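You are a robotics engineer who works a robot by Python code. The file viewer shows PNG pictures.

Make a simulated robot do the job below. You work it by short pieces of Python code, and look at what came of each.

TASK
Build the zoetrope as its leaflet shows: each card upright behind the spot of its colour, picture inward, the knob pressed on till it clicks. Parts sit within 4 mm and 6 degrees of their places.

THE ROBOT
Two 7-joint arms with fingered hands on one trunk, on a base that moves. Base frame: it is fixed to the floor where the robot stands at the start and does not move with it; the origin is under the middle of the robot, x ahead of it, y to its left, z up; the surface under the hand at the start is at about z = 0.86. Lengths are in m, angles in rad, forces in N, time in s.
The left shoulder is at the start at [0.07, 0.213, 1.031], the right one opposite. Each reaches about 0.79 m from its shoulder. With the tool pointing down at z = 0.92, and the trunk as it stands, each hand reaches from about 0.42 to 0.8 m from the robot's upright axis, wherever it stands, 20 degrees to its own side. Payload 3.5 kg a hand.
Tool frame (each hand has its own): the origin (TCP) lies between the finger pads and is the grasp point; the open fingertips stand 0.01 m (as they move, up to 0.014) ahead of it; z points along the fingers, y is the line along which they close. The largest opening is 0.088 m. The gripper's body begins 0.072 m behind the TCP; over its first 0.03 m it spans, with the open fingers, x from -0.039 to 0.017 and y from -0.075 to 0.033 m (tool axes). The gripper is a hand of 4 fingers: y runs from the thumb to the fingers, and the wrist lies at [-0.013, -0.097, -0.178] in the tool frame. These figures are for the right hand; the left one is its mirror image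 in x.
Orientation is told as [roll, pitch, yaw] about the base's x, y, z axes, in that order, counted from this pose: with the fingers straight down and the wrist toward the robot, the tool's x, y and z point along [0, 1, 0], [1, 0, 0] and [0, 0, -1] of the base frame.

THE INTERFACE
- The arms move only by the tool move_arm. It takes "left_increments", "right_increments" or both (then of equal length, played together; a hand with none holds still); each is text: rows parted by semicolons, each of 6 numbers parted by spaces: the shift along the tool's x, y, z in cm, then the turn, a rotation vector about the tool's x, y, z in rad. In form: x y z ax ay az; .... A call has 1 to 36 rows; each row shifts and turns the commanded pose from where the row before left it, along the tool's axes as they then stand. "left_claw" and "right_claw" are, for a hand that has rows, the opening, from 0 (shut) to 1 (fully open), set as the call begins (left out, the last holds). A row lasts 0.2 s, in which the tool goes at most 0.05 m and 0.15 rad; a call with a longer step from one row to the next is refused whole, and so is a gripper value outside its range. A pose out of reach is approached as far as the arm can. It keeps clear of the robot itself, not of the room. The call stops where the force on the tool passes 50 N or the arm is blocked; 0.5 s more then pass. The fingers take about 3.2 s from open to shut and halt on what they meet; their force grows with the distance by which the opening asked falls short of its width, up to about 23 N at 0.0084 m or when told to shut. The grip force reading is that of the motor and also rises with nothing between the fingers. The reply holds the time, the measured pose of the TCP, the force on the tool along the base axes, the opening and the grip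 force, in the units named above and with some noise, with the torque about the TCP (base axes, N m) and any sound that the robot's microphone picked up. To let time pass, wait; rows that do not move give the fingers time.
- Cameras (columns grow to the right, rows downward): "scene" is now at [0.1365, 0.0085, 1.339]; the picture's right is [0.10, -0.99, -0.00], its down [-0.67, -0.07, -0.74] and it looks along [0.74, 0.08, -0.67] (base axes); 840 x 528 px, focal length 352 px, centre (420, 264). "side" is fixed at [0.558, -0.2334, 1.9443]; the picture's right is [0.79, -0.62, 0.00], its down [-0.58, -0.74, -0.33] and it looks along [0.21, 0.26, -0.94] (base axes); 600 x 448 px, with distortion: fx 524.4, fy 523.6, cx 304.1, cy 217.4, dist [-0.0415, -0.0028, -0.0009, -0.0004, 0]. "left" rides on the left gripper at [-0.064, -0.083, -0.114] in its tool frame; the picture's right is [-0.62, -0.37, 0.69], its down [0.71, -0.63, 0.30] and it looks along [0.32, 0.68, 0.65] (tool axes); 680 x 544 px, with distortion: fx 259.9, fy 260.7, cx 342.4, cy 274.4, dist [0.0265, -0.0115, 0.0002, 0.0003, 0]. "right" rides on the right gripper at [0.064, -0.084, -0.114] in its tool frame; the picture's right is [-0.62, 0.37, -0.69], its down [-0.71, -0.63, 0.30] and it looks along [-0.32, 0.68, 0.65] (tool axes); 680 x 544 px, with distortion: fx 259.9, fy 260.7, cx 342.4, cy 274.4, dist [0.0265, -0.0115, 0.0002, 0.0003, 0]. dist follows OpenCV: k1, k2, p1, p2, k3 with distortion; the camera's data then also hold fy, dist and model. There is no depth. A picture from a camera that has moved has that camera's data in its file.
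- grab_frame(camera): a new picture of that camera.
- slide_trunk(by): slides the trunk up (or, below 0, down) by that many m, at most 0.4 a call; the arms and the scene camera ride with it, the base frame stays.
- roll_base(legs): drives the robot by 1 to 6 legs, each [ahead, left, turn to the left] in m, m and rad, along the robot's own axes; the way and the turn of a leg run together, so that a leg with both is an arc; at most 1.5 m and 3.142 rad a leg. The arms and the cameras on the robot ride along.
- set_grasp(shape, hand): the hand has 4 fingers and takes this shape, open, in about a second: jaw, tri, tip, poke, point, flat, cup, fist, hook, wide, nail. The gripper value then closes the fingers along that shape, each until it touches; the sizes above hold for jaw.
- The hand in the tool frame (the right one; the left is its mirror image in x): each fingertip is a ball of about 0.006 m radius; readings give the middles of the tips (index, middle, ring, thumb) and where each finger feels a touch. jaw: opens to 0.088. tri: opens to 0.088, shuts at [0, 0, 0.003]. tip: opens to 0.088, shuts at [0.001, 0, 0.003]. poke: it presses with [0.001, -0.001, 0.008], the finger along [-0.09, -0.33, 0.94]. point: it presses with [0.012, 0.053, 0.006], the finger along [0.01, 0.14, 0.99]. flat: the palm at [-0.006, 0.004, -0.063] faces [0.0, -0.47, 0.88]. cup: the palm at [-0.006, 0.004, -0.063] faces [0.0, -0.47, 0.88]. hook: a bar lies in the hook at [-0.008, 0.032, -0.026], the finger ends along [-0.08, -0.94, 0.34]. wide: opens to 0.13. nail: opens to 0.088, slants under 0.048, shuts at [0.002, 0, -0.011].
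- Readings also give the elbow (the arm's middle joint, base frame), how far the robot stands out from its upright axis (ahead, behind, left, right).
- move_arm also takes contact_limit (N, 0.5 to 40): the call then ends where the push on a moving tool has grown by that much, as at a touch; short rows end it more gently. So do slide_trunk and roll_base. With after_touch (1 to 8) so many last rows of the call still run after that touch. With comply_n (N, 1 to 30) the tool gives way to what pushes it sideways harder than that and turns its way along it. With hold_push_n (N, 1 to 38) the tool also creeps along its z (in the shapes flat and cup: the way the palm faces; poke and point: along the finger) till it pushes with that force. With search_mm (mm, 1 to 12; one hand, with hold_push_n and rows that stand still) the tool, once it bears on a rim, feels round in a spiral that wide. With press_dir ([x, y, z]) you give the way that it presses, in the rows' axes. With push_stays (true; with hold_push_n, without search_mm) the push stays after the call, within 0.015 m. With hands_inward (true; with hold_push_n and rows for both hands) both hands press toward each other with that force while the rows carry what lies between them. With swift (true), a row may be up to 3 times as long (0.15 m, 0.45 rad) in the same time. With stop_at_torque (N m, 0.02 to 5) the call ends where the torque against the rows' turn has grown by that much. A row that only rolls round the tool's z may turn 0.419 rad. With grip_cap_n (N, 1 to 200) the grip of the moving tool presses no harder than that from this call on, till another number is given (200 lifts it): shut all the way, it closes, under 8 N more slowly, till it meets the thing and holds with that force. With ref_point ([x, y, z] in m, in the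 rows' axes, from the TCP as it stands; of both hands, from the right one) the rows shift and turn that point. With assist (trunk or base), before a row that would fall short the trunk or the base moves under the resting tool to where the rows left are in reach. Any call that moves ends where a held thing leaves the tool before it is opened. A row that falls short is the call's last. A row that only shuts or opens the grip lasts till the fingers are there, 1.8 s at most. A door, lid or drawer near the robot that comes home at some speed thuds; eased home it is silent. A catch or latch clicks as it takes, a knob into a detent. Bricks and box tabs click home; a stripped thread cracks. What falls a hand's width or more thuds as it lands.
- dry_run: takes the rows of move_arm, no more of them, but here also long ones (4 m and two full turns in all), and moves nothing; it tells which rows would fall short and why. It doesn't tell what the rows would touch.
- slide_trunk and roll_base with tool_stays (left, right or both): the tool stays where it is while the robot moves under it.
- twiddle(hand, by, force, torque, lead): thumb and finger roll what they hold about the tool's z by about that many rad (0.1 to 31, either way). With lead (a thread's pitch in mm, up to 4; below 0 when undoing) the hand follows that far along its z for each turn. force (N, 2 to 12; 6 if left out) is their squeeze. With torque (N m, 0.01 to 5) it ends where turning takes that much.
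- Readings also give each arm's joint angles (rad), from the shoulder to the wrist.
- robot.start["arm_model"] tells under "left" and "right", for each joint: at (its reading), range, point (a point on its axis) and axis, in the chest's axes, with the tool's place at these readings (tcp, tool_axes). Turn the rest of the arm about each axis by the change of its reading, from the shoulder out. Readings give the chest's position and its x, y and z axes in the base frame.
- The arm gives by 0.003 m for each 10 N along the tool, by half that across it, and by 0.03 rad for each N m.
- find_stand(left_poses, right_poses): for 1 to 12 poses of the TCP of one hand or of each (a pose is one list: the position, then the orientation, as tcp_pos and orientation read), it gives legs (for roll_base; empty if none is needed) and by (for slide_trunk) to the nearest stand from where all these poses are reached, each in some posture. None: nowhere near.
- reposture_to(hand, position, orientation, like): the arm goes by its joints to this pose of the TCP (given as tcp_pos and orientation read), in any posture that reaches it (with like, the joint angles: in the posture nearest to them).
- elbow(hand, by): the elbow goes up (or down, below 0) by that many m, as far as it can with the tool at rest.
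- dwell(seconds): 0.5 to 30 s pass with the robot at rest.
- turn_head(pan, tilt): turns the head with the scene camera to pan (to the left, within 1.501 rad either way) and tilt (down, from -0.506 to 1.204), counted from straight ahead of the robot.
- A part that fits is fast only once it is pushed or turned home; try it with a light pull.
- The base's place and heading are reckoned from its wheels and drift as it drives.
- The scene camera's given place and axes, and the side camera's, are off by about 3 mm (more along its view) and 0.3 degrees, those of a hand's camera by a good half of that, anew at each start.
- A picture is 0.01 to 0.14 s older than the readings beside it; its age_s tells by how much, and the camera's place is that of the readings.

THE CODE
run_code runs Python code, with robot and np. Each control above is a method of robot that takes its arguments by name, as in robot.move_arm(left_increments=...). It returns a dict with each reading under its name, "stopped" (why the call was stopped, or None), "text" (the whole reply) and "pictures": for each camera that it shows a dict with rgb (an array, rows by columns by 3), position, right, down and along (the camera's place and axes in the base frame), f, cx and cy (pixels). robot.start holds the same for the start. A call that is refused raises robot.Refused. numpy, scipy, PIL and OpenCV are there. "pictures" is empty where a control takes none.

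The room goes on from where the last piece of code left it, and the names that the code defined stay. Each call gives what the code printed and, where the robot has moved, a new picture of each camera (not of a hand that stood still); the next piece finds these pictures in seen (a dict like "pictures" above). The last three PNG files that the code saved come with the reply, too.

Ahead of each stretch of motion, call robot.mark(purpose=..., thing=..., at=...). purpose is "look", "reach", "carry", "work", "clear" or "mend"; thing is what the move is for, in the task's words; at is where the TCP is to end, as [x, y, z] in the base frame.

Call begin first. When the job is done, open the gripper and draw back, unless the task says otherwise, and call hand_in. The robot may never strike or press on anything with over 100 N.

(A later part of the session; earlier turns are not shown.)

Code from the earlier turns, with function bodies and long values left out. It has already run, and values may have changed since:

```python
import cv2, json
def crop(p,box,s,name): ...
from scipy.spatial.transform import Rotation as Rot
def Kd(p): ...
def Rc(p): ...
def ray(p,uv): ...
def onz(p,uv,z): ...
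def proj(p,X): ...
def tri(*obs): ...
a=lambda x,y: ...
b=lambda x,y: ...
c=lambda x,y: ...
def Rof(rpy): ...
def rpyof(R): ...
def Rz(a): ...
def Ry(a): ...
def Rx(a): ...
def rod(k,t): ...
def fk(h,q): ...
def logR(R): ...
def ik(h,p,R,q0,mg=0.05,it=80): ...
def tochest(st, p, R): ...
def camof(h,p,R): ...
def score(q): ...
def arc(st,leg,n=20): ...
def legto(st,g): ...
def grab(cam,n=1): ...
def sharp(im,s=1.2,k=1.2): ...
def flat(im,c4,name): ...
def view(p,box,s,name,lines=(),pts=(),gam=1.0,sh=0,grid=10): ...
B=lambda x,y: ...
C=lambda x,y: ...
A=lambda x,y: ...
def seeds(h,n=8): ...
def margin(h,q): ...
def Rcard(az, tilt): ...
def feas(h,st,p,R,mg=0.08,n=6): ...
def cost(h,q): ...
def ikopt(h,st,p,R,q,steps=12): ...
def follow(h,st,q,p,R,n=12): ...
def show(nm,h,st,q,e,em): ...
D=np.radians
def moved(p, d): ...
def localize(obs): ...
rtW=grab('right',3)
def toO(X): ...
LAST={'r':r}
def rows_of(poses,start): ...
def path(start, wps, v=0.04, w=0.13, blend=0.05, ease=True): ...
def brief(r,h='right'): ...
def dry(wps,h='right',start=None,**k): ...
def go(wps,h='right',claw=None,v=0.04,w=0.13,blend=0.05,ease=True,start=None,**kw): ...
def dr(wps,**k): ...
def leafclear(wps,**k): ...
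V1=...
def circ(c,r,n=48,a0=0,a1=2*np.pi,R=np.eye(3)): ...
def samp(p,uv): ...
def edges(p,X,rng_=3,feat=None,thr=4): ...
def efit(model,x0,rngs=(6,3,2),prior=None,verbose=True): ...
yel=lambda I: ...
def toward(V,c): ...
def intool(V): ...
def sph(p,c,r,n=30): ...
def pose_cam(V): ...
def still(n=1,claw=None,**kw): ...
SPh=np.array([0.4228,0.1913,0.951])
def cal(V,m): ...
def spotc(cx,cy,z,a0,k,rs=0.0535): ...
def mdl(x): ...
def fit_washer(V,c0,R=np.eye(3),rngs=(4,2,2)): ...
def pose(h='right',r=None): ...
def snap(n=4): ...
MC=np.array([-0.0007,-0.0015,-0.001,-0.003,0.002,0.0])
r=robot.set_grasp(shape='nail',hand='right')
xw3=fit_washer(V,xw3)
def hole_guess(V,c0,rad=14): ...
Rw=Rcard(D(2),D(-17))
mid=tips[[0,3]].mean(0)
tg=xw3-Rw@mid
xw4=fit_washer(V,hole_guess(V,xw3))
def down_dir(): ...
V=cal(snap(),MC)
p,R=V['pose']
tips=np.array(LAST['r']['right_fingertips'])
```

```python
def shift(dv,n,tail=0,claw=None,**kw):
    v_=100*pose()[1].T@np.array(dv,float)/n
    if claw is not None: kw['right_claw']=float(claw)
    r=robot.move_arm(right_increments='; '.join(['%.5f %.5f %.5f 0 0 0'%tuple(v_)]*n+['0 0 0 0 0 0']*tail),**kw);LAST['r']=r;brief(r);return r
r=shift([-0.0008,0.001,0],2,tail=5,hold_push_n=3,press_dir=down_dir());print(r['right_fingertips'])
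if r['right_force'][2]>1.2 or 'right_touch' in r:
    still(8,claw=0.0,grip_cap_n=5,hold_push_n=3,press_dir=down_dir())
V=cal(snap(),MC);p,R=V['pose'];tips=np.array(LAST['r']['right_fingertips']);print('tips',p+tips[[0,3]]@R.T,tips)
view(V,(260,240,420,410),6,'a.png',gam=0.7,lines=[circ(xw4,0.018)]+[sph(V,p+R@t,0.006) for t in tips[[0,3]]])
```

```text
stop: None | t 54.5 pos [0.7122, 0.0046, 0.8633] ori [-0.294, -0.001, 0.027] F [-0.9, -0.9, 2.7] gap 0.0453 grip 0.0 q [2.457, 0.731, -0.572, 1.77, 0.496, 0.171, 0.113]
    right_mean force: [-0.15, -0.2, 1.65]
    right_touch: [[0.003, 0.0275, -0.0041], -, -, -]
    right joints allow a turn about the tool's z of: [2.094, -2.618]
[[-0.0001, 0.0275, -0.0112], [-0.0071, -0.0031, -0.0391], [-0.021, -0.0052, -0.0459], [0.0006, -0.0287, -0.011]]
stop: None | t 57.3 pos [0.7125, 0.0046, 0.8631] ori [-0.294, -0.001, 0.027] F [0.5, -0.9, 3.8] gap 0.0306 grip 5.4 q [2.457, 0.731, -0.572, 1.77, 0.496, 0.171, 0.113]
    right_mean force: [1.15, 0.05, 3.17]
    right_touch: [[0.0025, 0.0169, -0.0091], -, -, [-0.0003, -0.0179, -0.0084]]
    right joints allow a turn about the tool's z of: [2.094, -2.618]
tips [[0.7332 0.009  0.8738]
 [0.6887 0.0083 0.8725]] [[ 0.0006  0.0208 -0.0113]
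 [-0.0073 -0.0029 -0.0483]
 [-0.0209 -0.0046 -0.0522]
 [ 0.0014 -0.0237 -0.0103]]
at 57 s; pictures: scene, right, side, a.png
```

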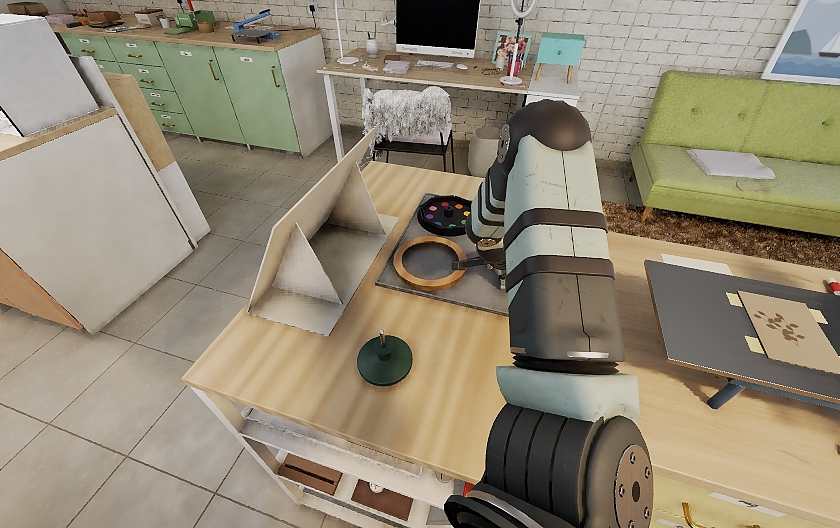

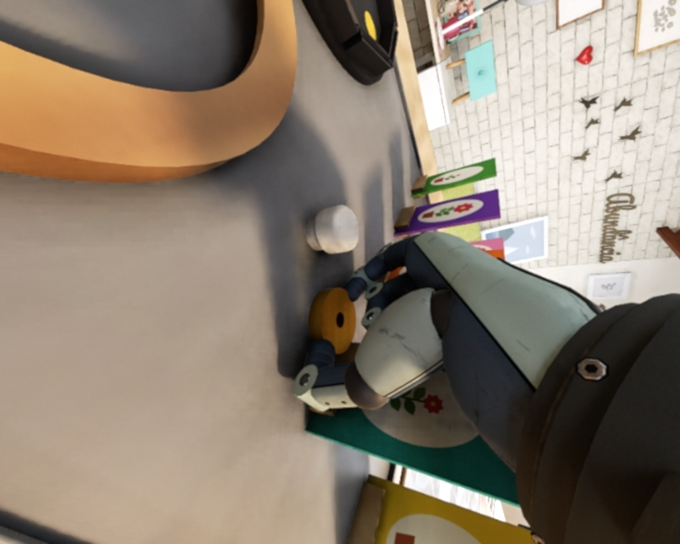

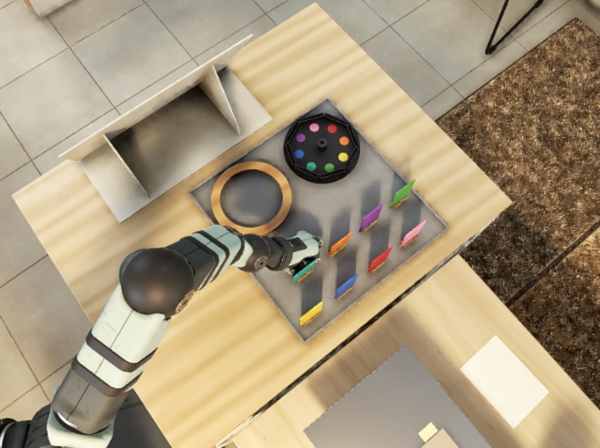

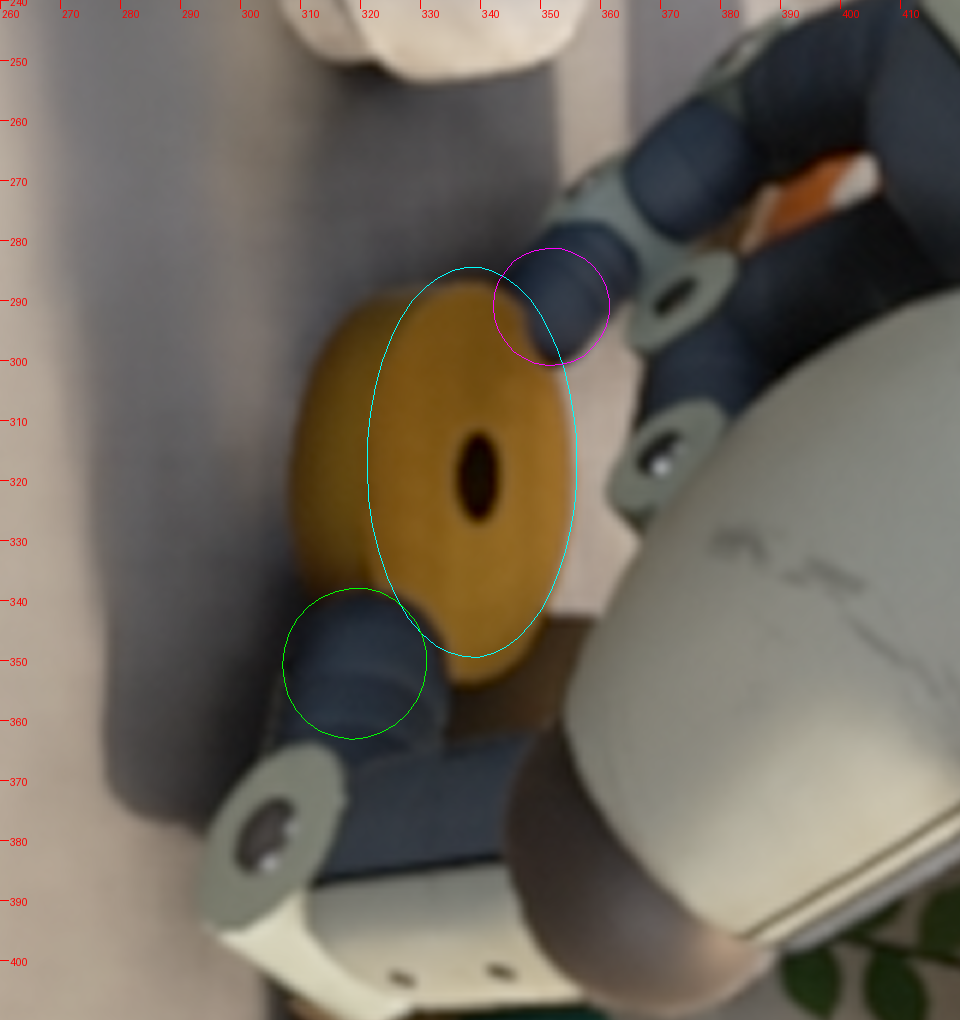

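```python
robot.mark(purpose='carry',thing='washer',at=[SPh[0],SPh[1],0.907])
shift([0,0.003,0.032],4)
V=cal(snap(),MC);p,R=V['pose'];tips=np.array(LAST['r']['right_fingertips']);print(tips)
view(V,(260,240,420,410),6,'a.png',gam=0.7,lines=[sph(V,p+R@t,0.006) for t in tips[[0,3]]])
```

```text
stop: None | t 58.5 pos [0.71, 0.0084, 0.8951] ori [-0.294, 0.002, 0.029] F [0.3, -0.3, -0.8] gap 0.0301 grip 4.0 q [2.552, 0.67, -0.621, 1.806, 0.501, 0.113, 0.096]
    right_touch: [[0.0025, 0.0171, -0.0112], -, -, [0.0006, -0.0178, -0.0084]]
    right joints allow a turn about the tool's z of: [2.269, -2.793]
[[ 0.0017  0.0212 -0.0119]
 [-0.0073 -0.0029 -0.0483]
 [-0.0209 -0.0046 -0.0522]
 [ 0.0014 -0.0237 -0.0103]]
at 59 s; pictures: scene, right, side, a.png
```

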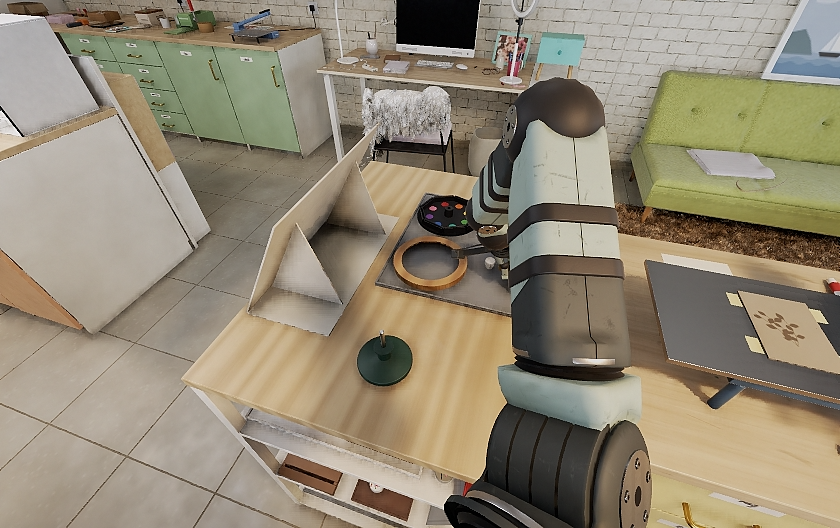

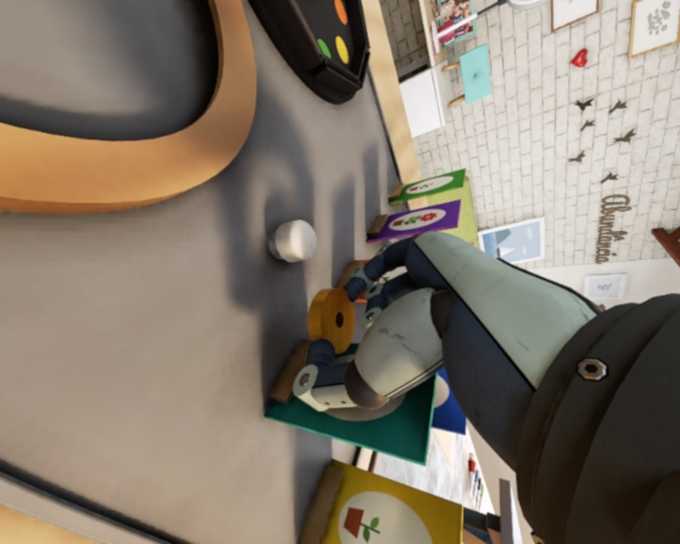

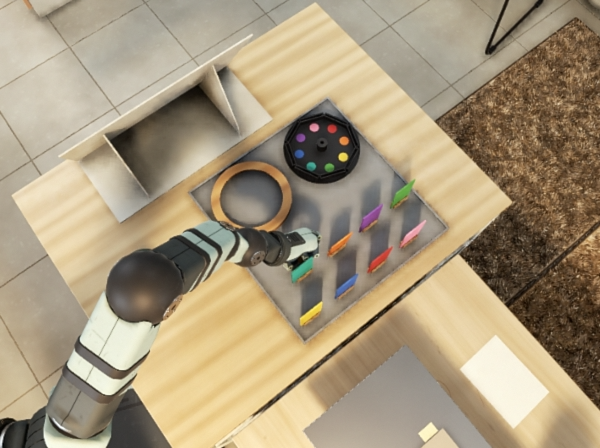

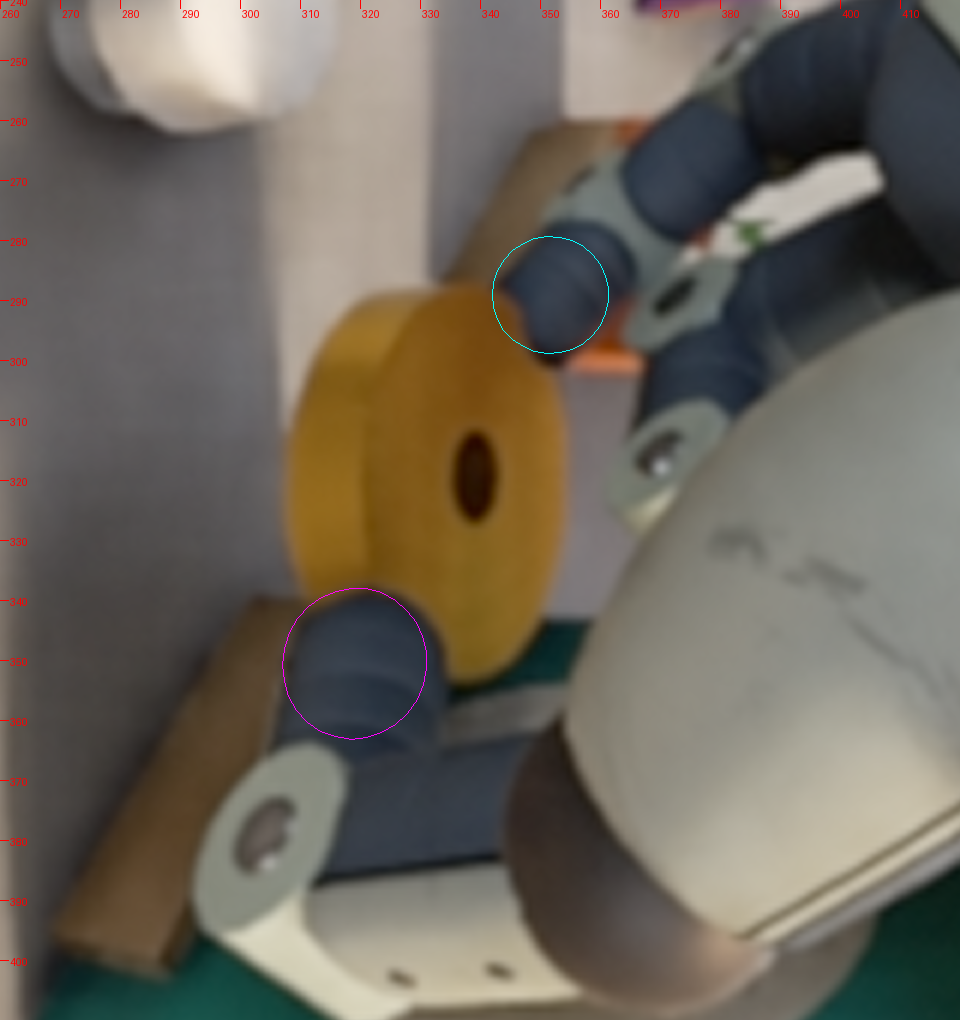

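```python
def fit_held_washer(V,c0):
    a_=toward(V,c0)
    def m(x):
        R_=Rot.from_rotvec([x[3],x[4],0]).as_matrix()
        return [(V,circ(x[:3],0.018,30,a_+0.2,a_+1.7,R_),yel,2),(V,circ(x[:3],0.018,30,a_+2.9,a_+4.9,R_),yel),(V,circ(x[:3],x[6],24,R=R_)),(V,circ(x[:3]-R_[:,2]*x[5],0.018,30,a_-0.4,a_+1.3,R_),yel)]
    x=efit(m,np.r_[c0,0,0,0.008,0.004],rngs=(3,2,2));return x,[q[1] for q in m(x)]
x,L=fit_held_washer(V,onz(V,(339,319),p[2]+0.0105));view(V,(280,260,390,380),9,'a.png',gam=0.7,lines=L)
WT=R.T@(x[:3]-p);print(WT)
assert np.linalg.norm(WT-[0,-0.0015,-0.011])<0.004
Rp=Rz(D(-22))@R;tg=np.array([0.4228,0.1918,0.981])-Rp@WT
wps=[(p+[-0.01,0.025,0.06],R),([0.56,0.13,0.99],Rz(D(-18))@R),(tg,Rp)]
t_=dr(wps+[(tg-[0,0,0.045],Rp)]);print(t_,leafclear(wps+[(tg-[0,0,0.045],Rp)]));assert t_.startswith('every')
go(wps,v=0.03)
V=cal(snap(),MC);view(V,(200,250,400,420),6,'b.png',gam=0.8)
```

```text
fit [0.7082 0.0112 0.906  0.0204 0.0153 0.008  0.0041] med res 0.12 px, n 86
[-0.0004 -0.0017 -0.0112]
every row is in reach 0.0764450929310156
stop: None | t 62.7 pos [0.4252, 0.1878, 0.9687] ori [-0.296, -0.005, -0.351] F [0.8, 1.0, -1.1] gap 0.0297 grip 4.6 q [2.541, -0.01, 0.195, 2.061, 0.935, -0.667, 1.122]
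    right_touch: [[0.0017, 0.0168, -0.011], -, -, [0.001, -0.0179, -0.0081]]
    right joints allow a turn about the tool's z of: [2.269, -5.236]
    rows 15 err mm [ 1.8 -0.7 -1.4] deg [-0.25 -0.34  0.23]
at 63 s; pictures: scene, right, side, a.png, b.png
```

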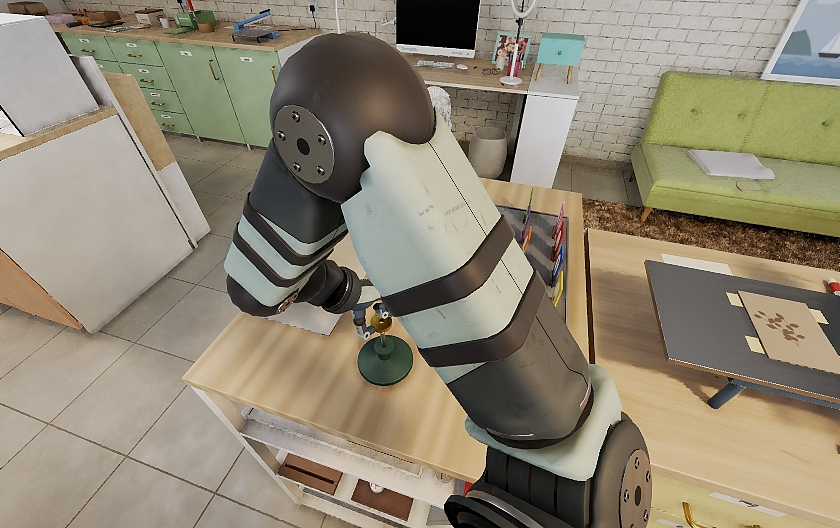

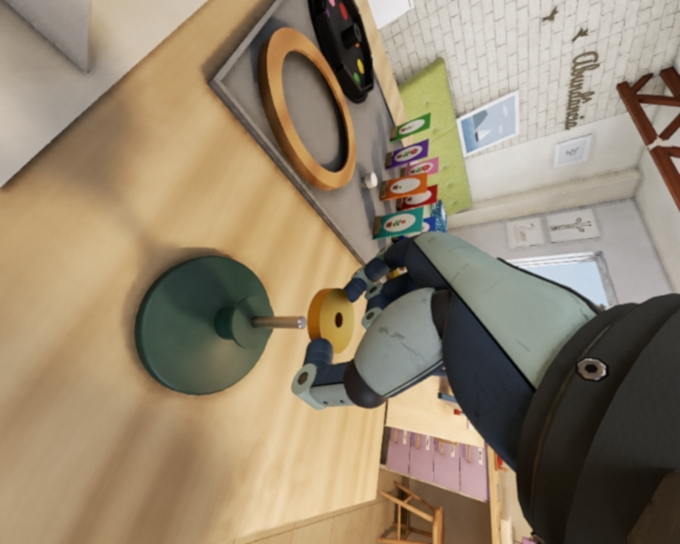

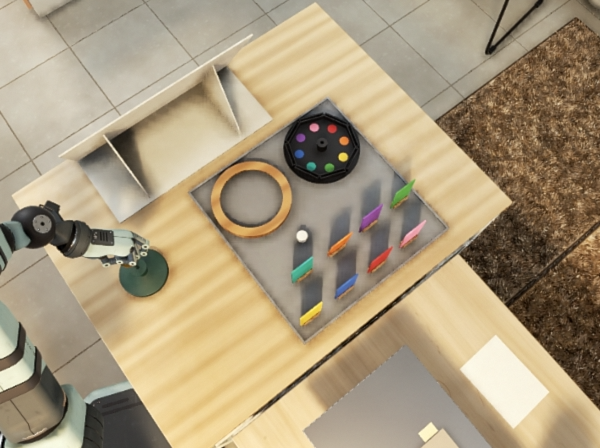

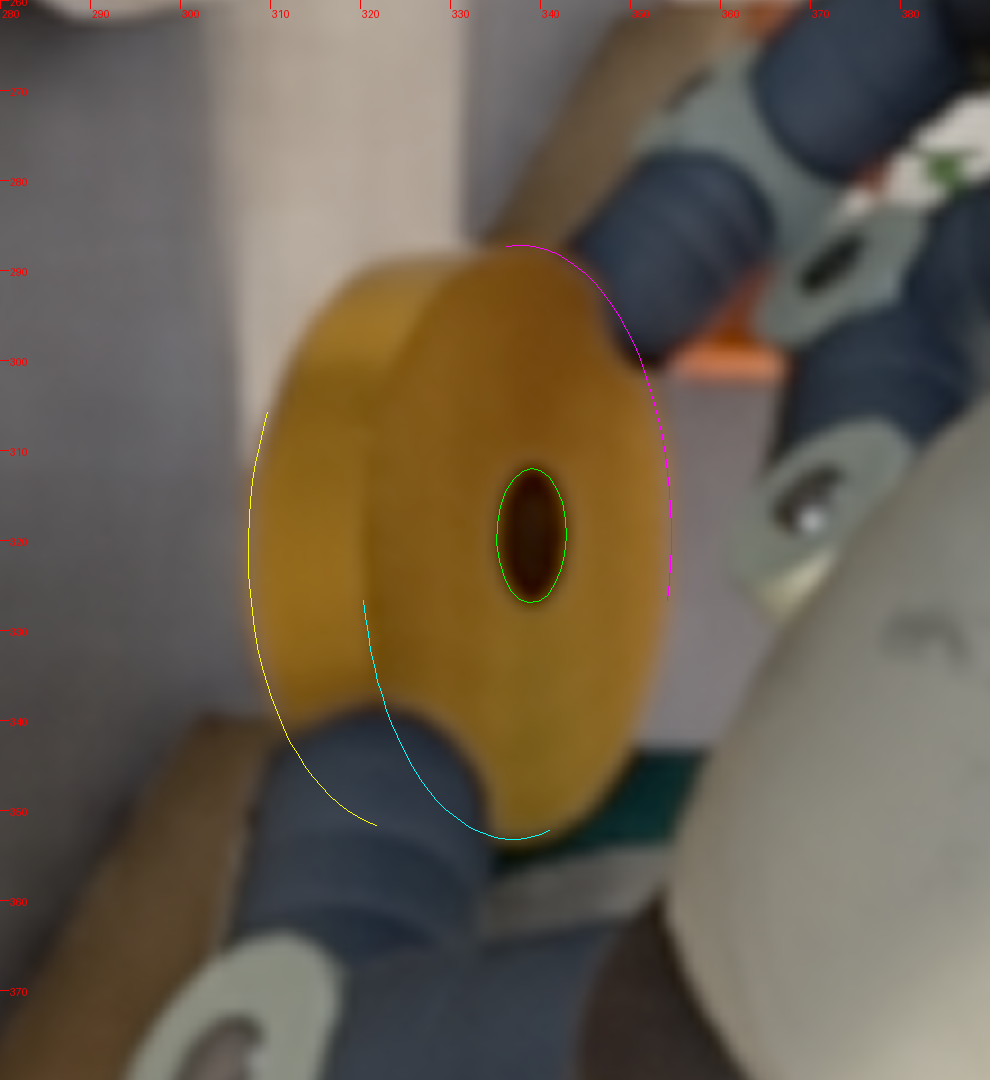

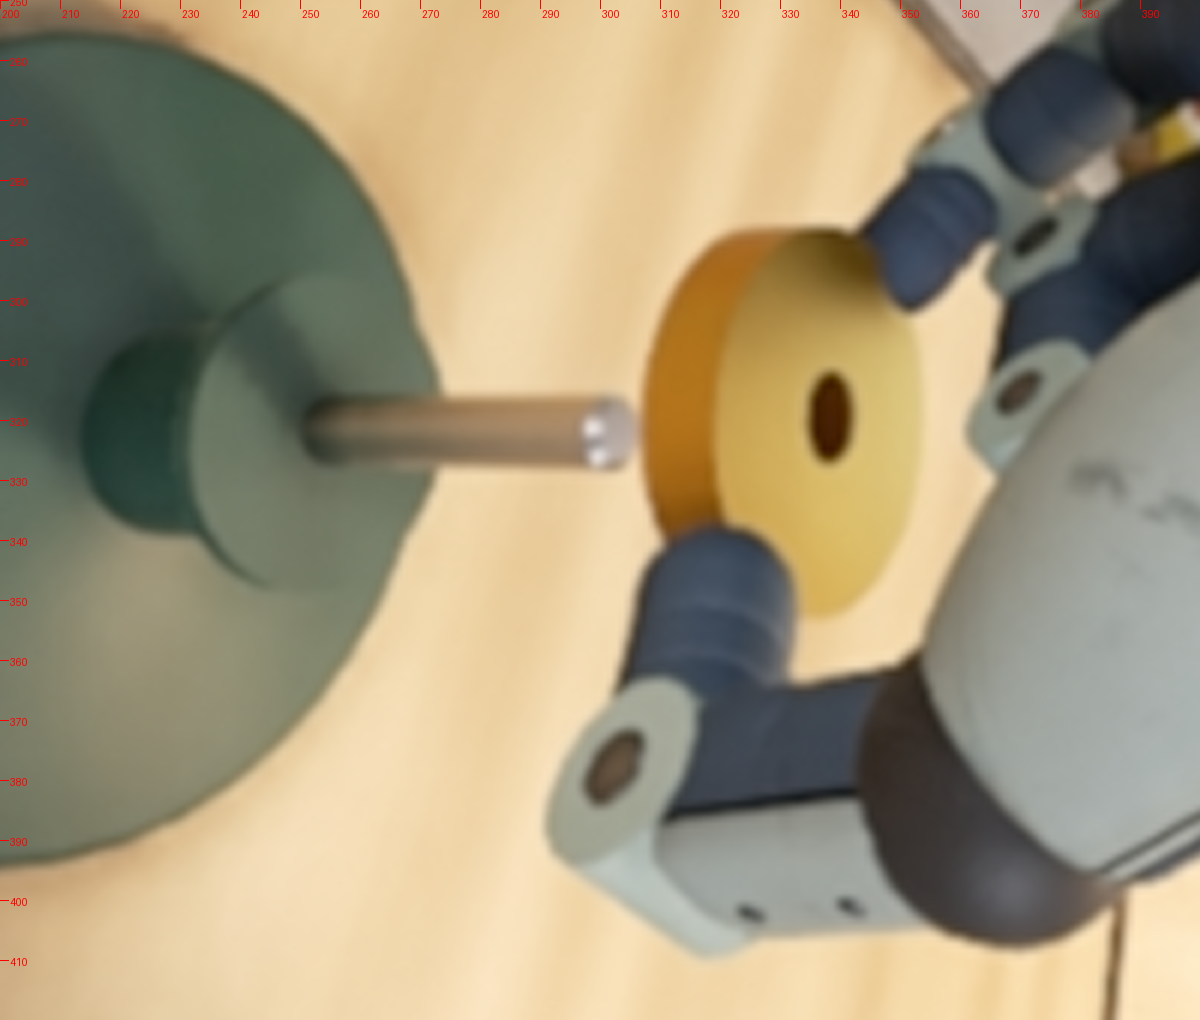

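```python
V5=V;H5=grab('scene',4)
blu=lambda I:I[...,2]
def cyl_sides(V,c,r,z0,z1,n=12):
    a_=toward(V,np.r_[c[:2],0]);dd=np.linalg.norm(V['position'][:2]-c[:2]);b_=np.arccos(min(r/dd,1))
    return [np.linspace([c[0]+r*np.cos(a_+s*b_),c[1]+r*np.sin(a_+s*b_),z0],[c[0]+r*np.cos(a_+s*b_),c[1]+r*np.sin(a_+s*b_),z1],n) for s in (1,-1)]
def foot_model(V,c,Rf,zt,zc,rc,rs,z0=0.86,side=True):
    a_=toward(V,SPh);o=[(V,circ([c[0],c[1],z0+zt],Rf,30,a_+1.7,a_+4.6)),(V,circ([c[0],c[1],z0],Rf,30,a_-0.9,a_+0.9)),(V,circ([c[0],c[1],z0+zc],rc,30,a_-1.2,a_+1.2),None,2)]
    if side:o+=[(V,L) for L in cyl_sides(V,c,rs,0.925,0.947)]
    return o
V1c=cal(V1,MC);rtc=cal(rtW,MC)
m=lambda x:foot_model(V5,x[:2],*x[2:7],x[7])+foot_model(V1c,x[:2],*x[2:7],x[7],side=False)+foot_model(rtc,x[:2],*x[2:7],x[7],side=False)[:2]
xf=efit(m,[0.4228,0.1915,0.0525,0.006,0.048,0.018,0.0037,0.86],rngs=(4,2,2));L=[q[1] for q in m(xf)[:5]]
print('tip',tri((V5,(302.5,322)),(V1c,(177.3,511.2))))
p,R=V5['pose']
def fit_held_washer(V,c0):
    a_=toward(V,c0)
    def m(x):
        R_=Rot.from_rotvec([x[3],x[4],0]).as_matrix()
        return [(V,circ(x[:3],0.018,30,a_-1.5,a_+0.35,R_)),(V,circ(x[:3],0.018,30,a_+1.3,a_+3.6,R_),blu),(V,circ(x[:3],x[6],24,R=R_)),(V,circ(x[:3]-R_[:,2]*x[5],0.018,30,a_-1.4,a_+0.4,R_))]
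    x=efit(m,np.r_[c0,0,0,0.008,0.004],rngs=(3,2,2));return x,[q[1] for q in m(x)]
x,L2=fit_held_washer(V5,p+R@WT);xw5=x
view(V5,(130,240,380,400),5,'a.png',gam=0.8,lines=L+L2)
print('offset spindle-washer',(xf[:2]-x[:2])*1e3)
view(H5,(350,300,420,390),13,'b.png',lines=[circ(x[:3],0.018),circ(x[:3],0.004),circ([xf[0],xf[1],0.953],0.0037),circ([xf[0],xf[1],0.866],xf[2])])
```

```text
fit [0.4228 0.1917 0.0518 0.0061 0.0475 0.0183 0.0037 0.8636] med res 0.24 px, n 226
tip (array([0.4227, 0.1915, 0.9537]), [[0.0, 0.1], [-0.0, -0.1]])
fit [ 0.4246  0.1908  0.9788  0.0193 -0.0157  0.0079  0.004 ] med res 0.09 px, n 113
offset spindle-washer [-1.8285  0.8636]
at 63 s; pictures: a.png, b.png
```

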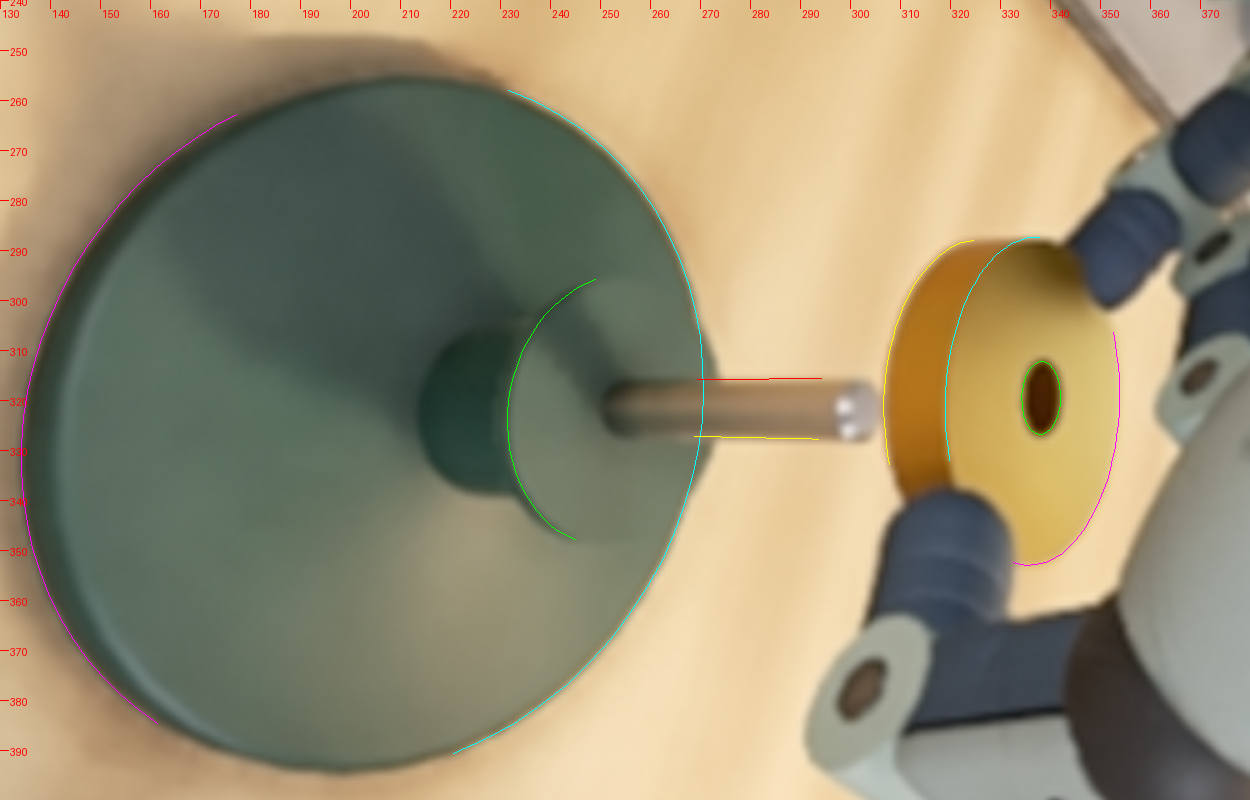

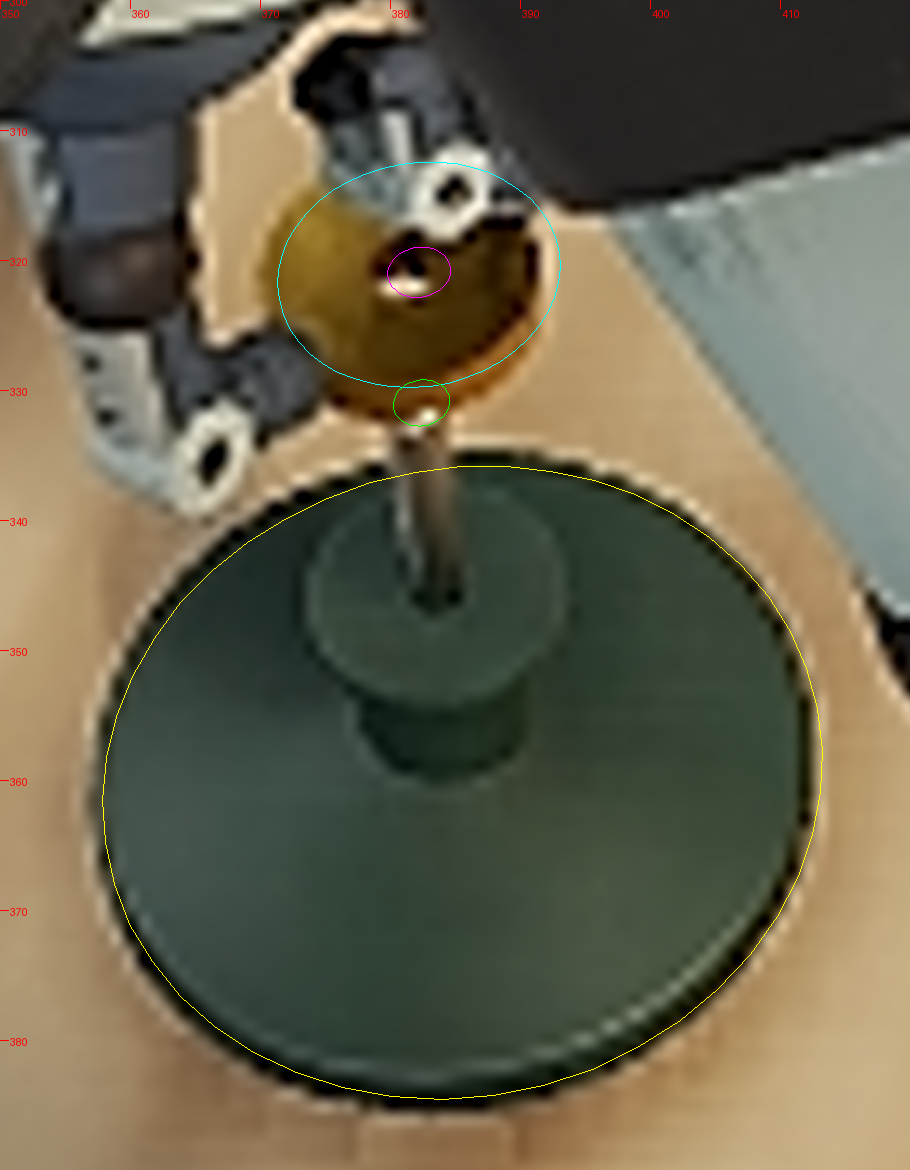

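```python
shift([-0.0016,0.0003,-0.013],3)
def spindle_now(V,c0=None):
    c0=xf[:2] if c0 is None else c0
    def m(x):
        o=foot_model(V,x[:2],*xf[2:8],side=False);return o+[(V,L) for L in cyl_sides(V,x[:2],xf[6],0.918,0.934)]
    return efit(m,c0,rngs=(3,2,2)),m
V=cal(snap(),MC);p,R=V['pose'];x,L2=fit_held_washer(V,p+R@WT);s_,m_=spindle_now(V);s5,_=spindle_now(V5)
print('offset',(s_-x[:2])*1e3,'before',(s5-xw5[:2])*1e3)
H6=grab('scene',4)
view(V,(130,240,380,400),5,'a.png',gam=0.8,lines=[q[1] for q in m_(s_)]+L2)
view(H6,(350,300,420,390),13,'b.png',lines=[circ(x[:3],0.018),circ(x[:3],0.004),circ([s_[0],s_[1],0.911],0.0183),circ([s_[0],s_[1],0.866],xf[2])])
```

```text
stop: None | t 63.6 pos [0.4253, 0.188, 0.9555] ori [-0.296, -0.005, -0.351] F [-0.8, 0.4, -1.1] gap 0.0297 grip 5.0 q [2.505, -0.005, 0.199, 2.063, 0.925, -0.639, 1.152]
    right_touch: [[0.0015, 0.017, -0.0113], -, -, [0.0012, -0.0185, -0.0082]]
    right joints allow a turn about the tool's z of: [2.269, -5.236]
fit [ 0.4248  0.1908  0.9655  0.0151 -0.0164  0.0081  0.004 ] med res 0.08 px, n 112
fit [0.4236 0.1923] med res 0.16 px, n 107
fit [0.4227 0.1917] med res 0.16 px, n 109
offset [-1.2134  1.4312] before [-1.8856  0.841 ]
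at 64 s; pictures: scene, right, side, a.png, b.png
```

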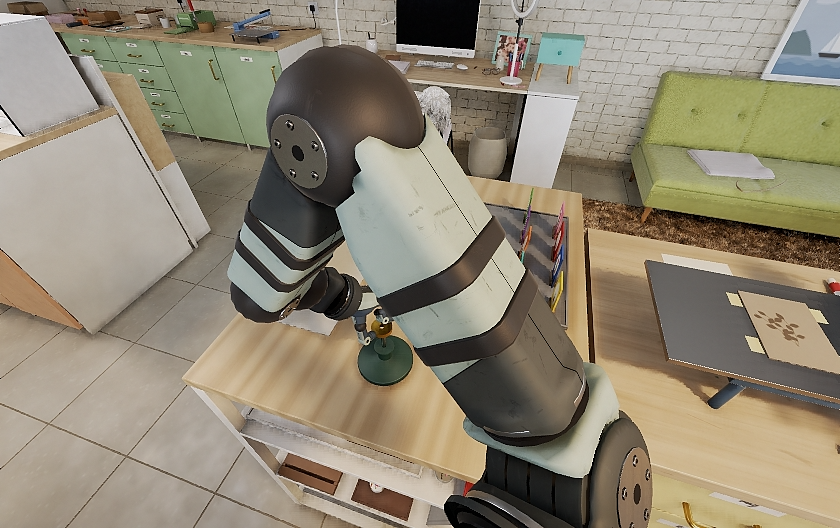

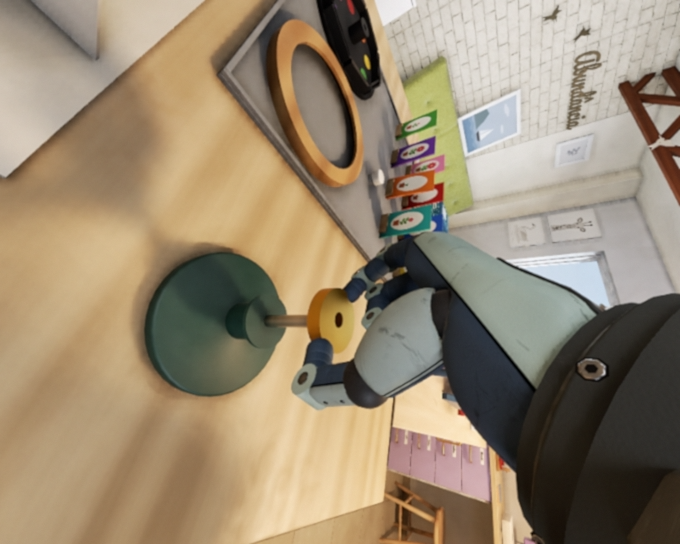

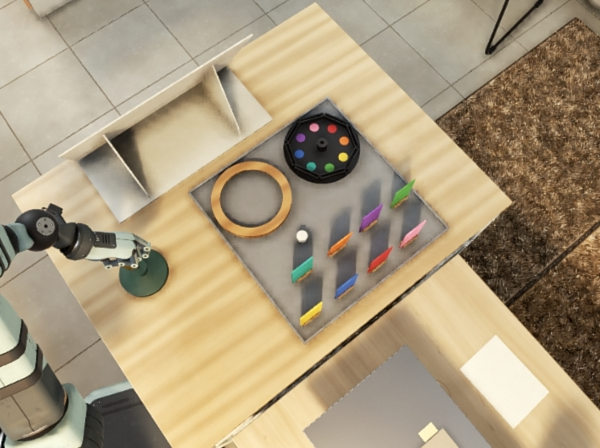

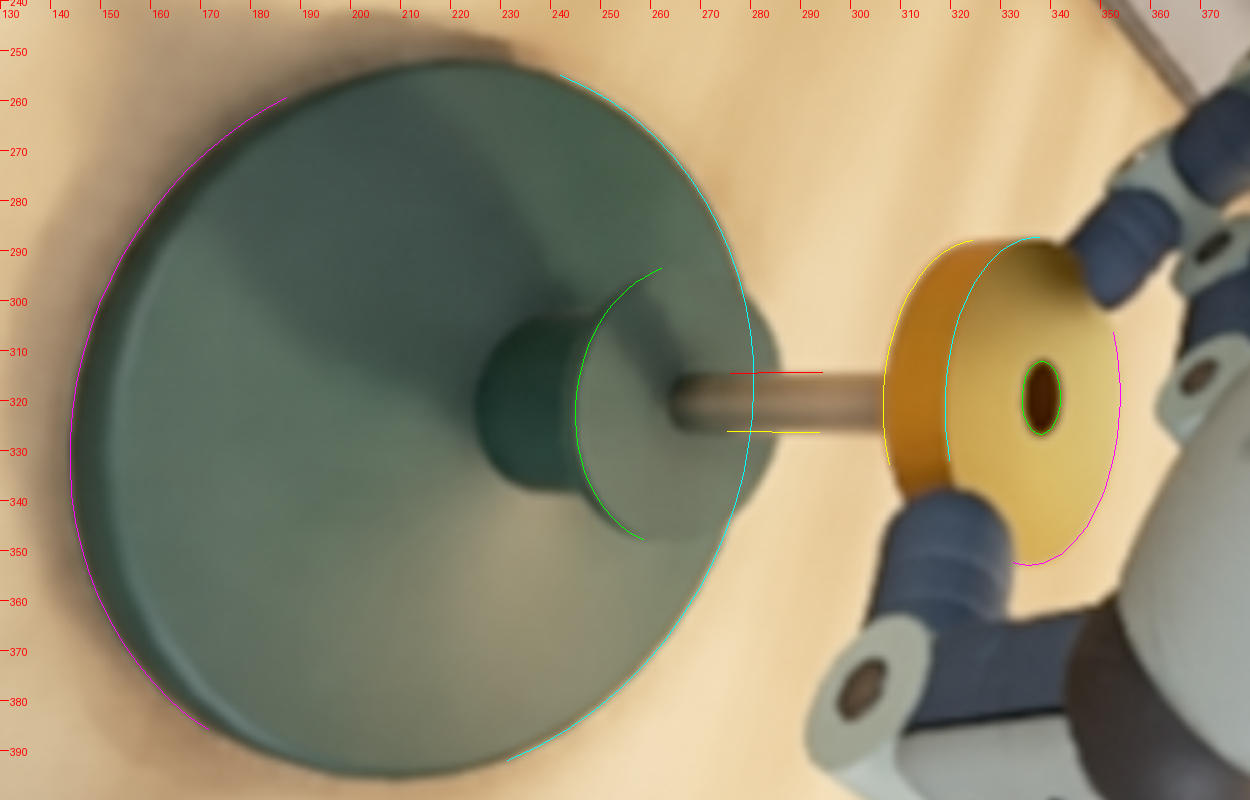

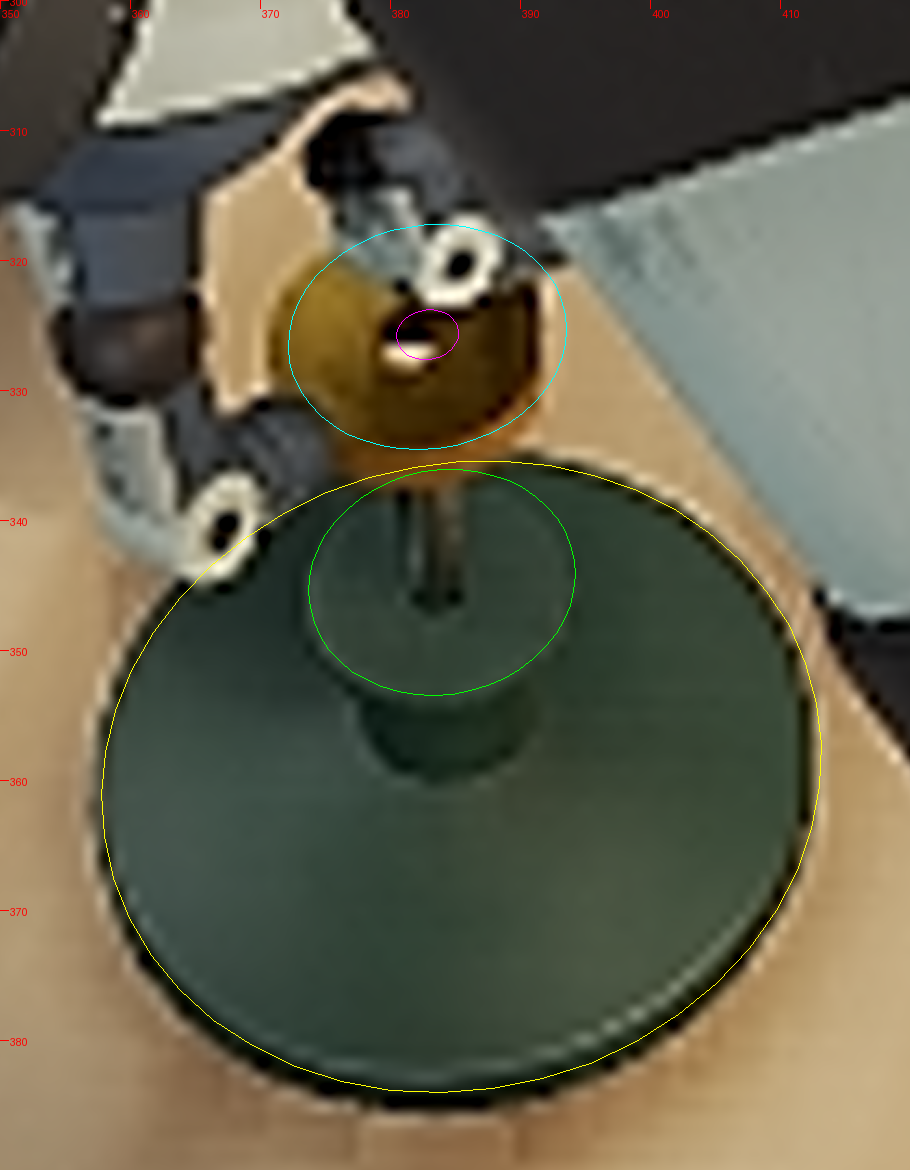

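```python
p,R=pose()
go([(p+[-0.0006,0.0005,-0.002],R),(p+[-0.0006,0.0005,-0.026],R)],v=0.002,ease=False,blend=0.001,contact_limit=1.5)
V=cal(snap(),MC);view(V,(230,250,400,400),7,'a.png',gam=0.8)
```

```text
stop: None | t 66.8 pos [0.4238, 0.1876, 0.9286] ori [-0.294, -0.005, -0.351] F [-0.2, -0.4, -0.8] gap 0.0294 grip 5.1 q [2.429, 0.002, 0.201, 2.059, 0.908, -0.581, 1.206]
    right_touch: [[0.0027, 0.0168, -0.011], -, -, [0.0002, -0.0177, -0.0097]]
    right joints allow a turn about the tool's z of: [2.094, -5.236]
    rows 14 err mm [-0.9 -0.9 -0.9] deg [ 0.11 -0.04  0.  ]
at 67 s; pictures: scene, right, side, a.png
```

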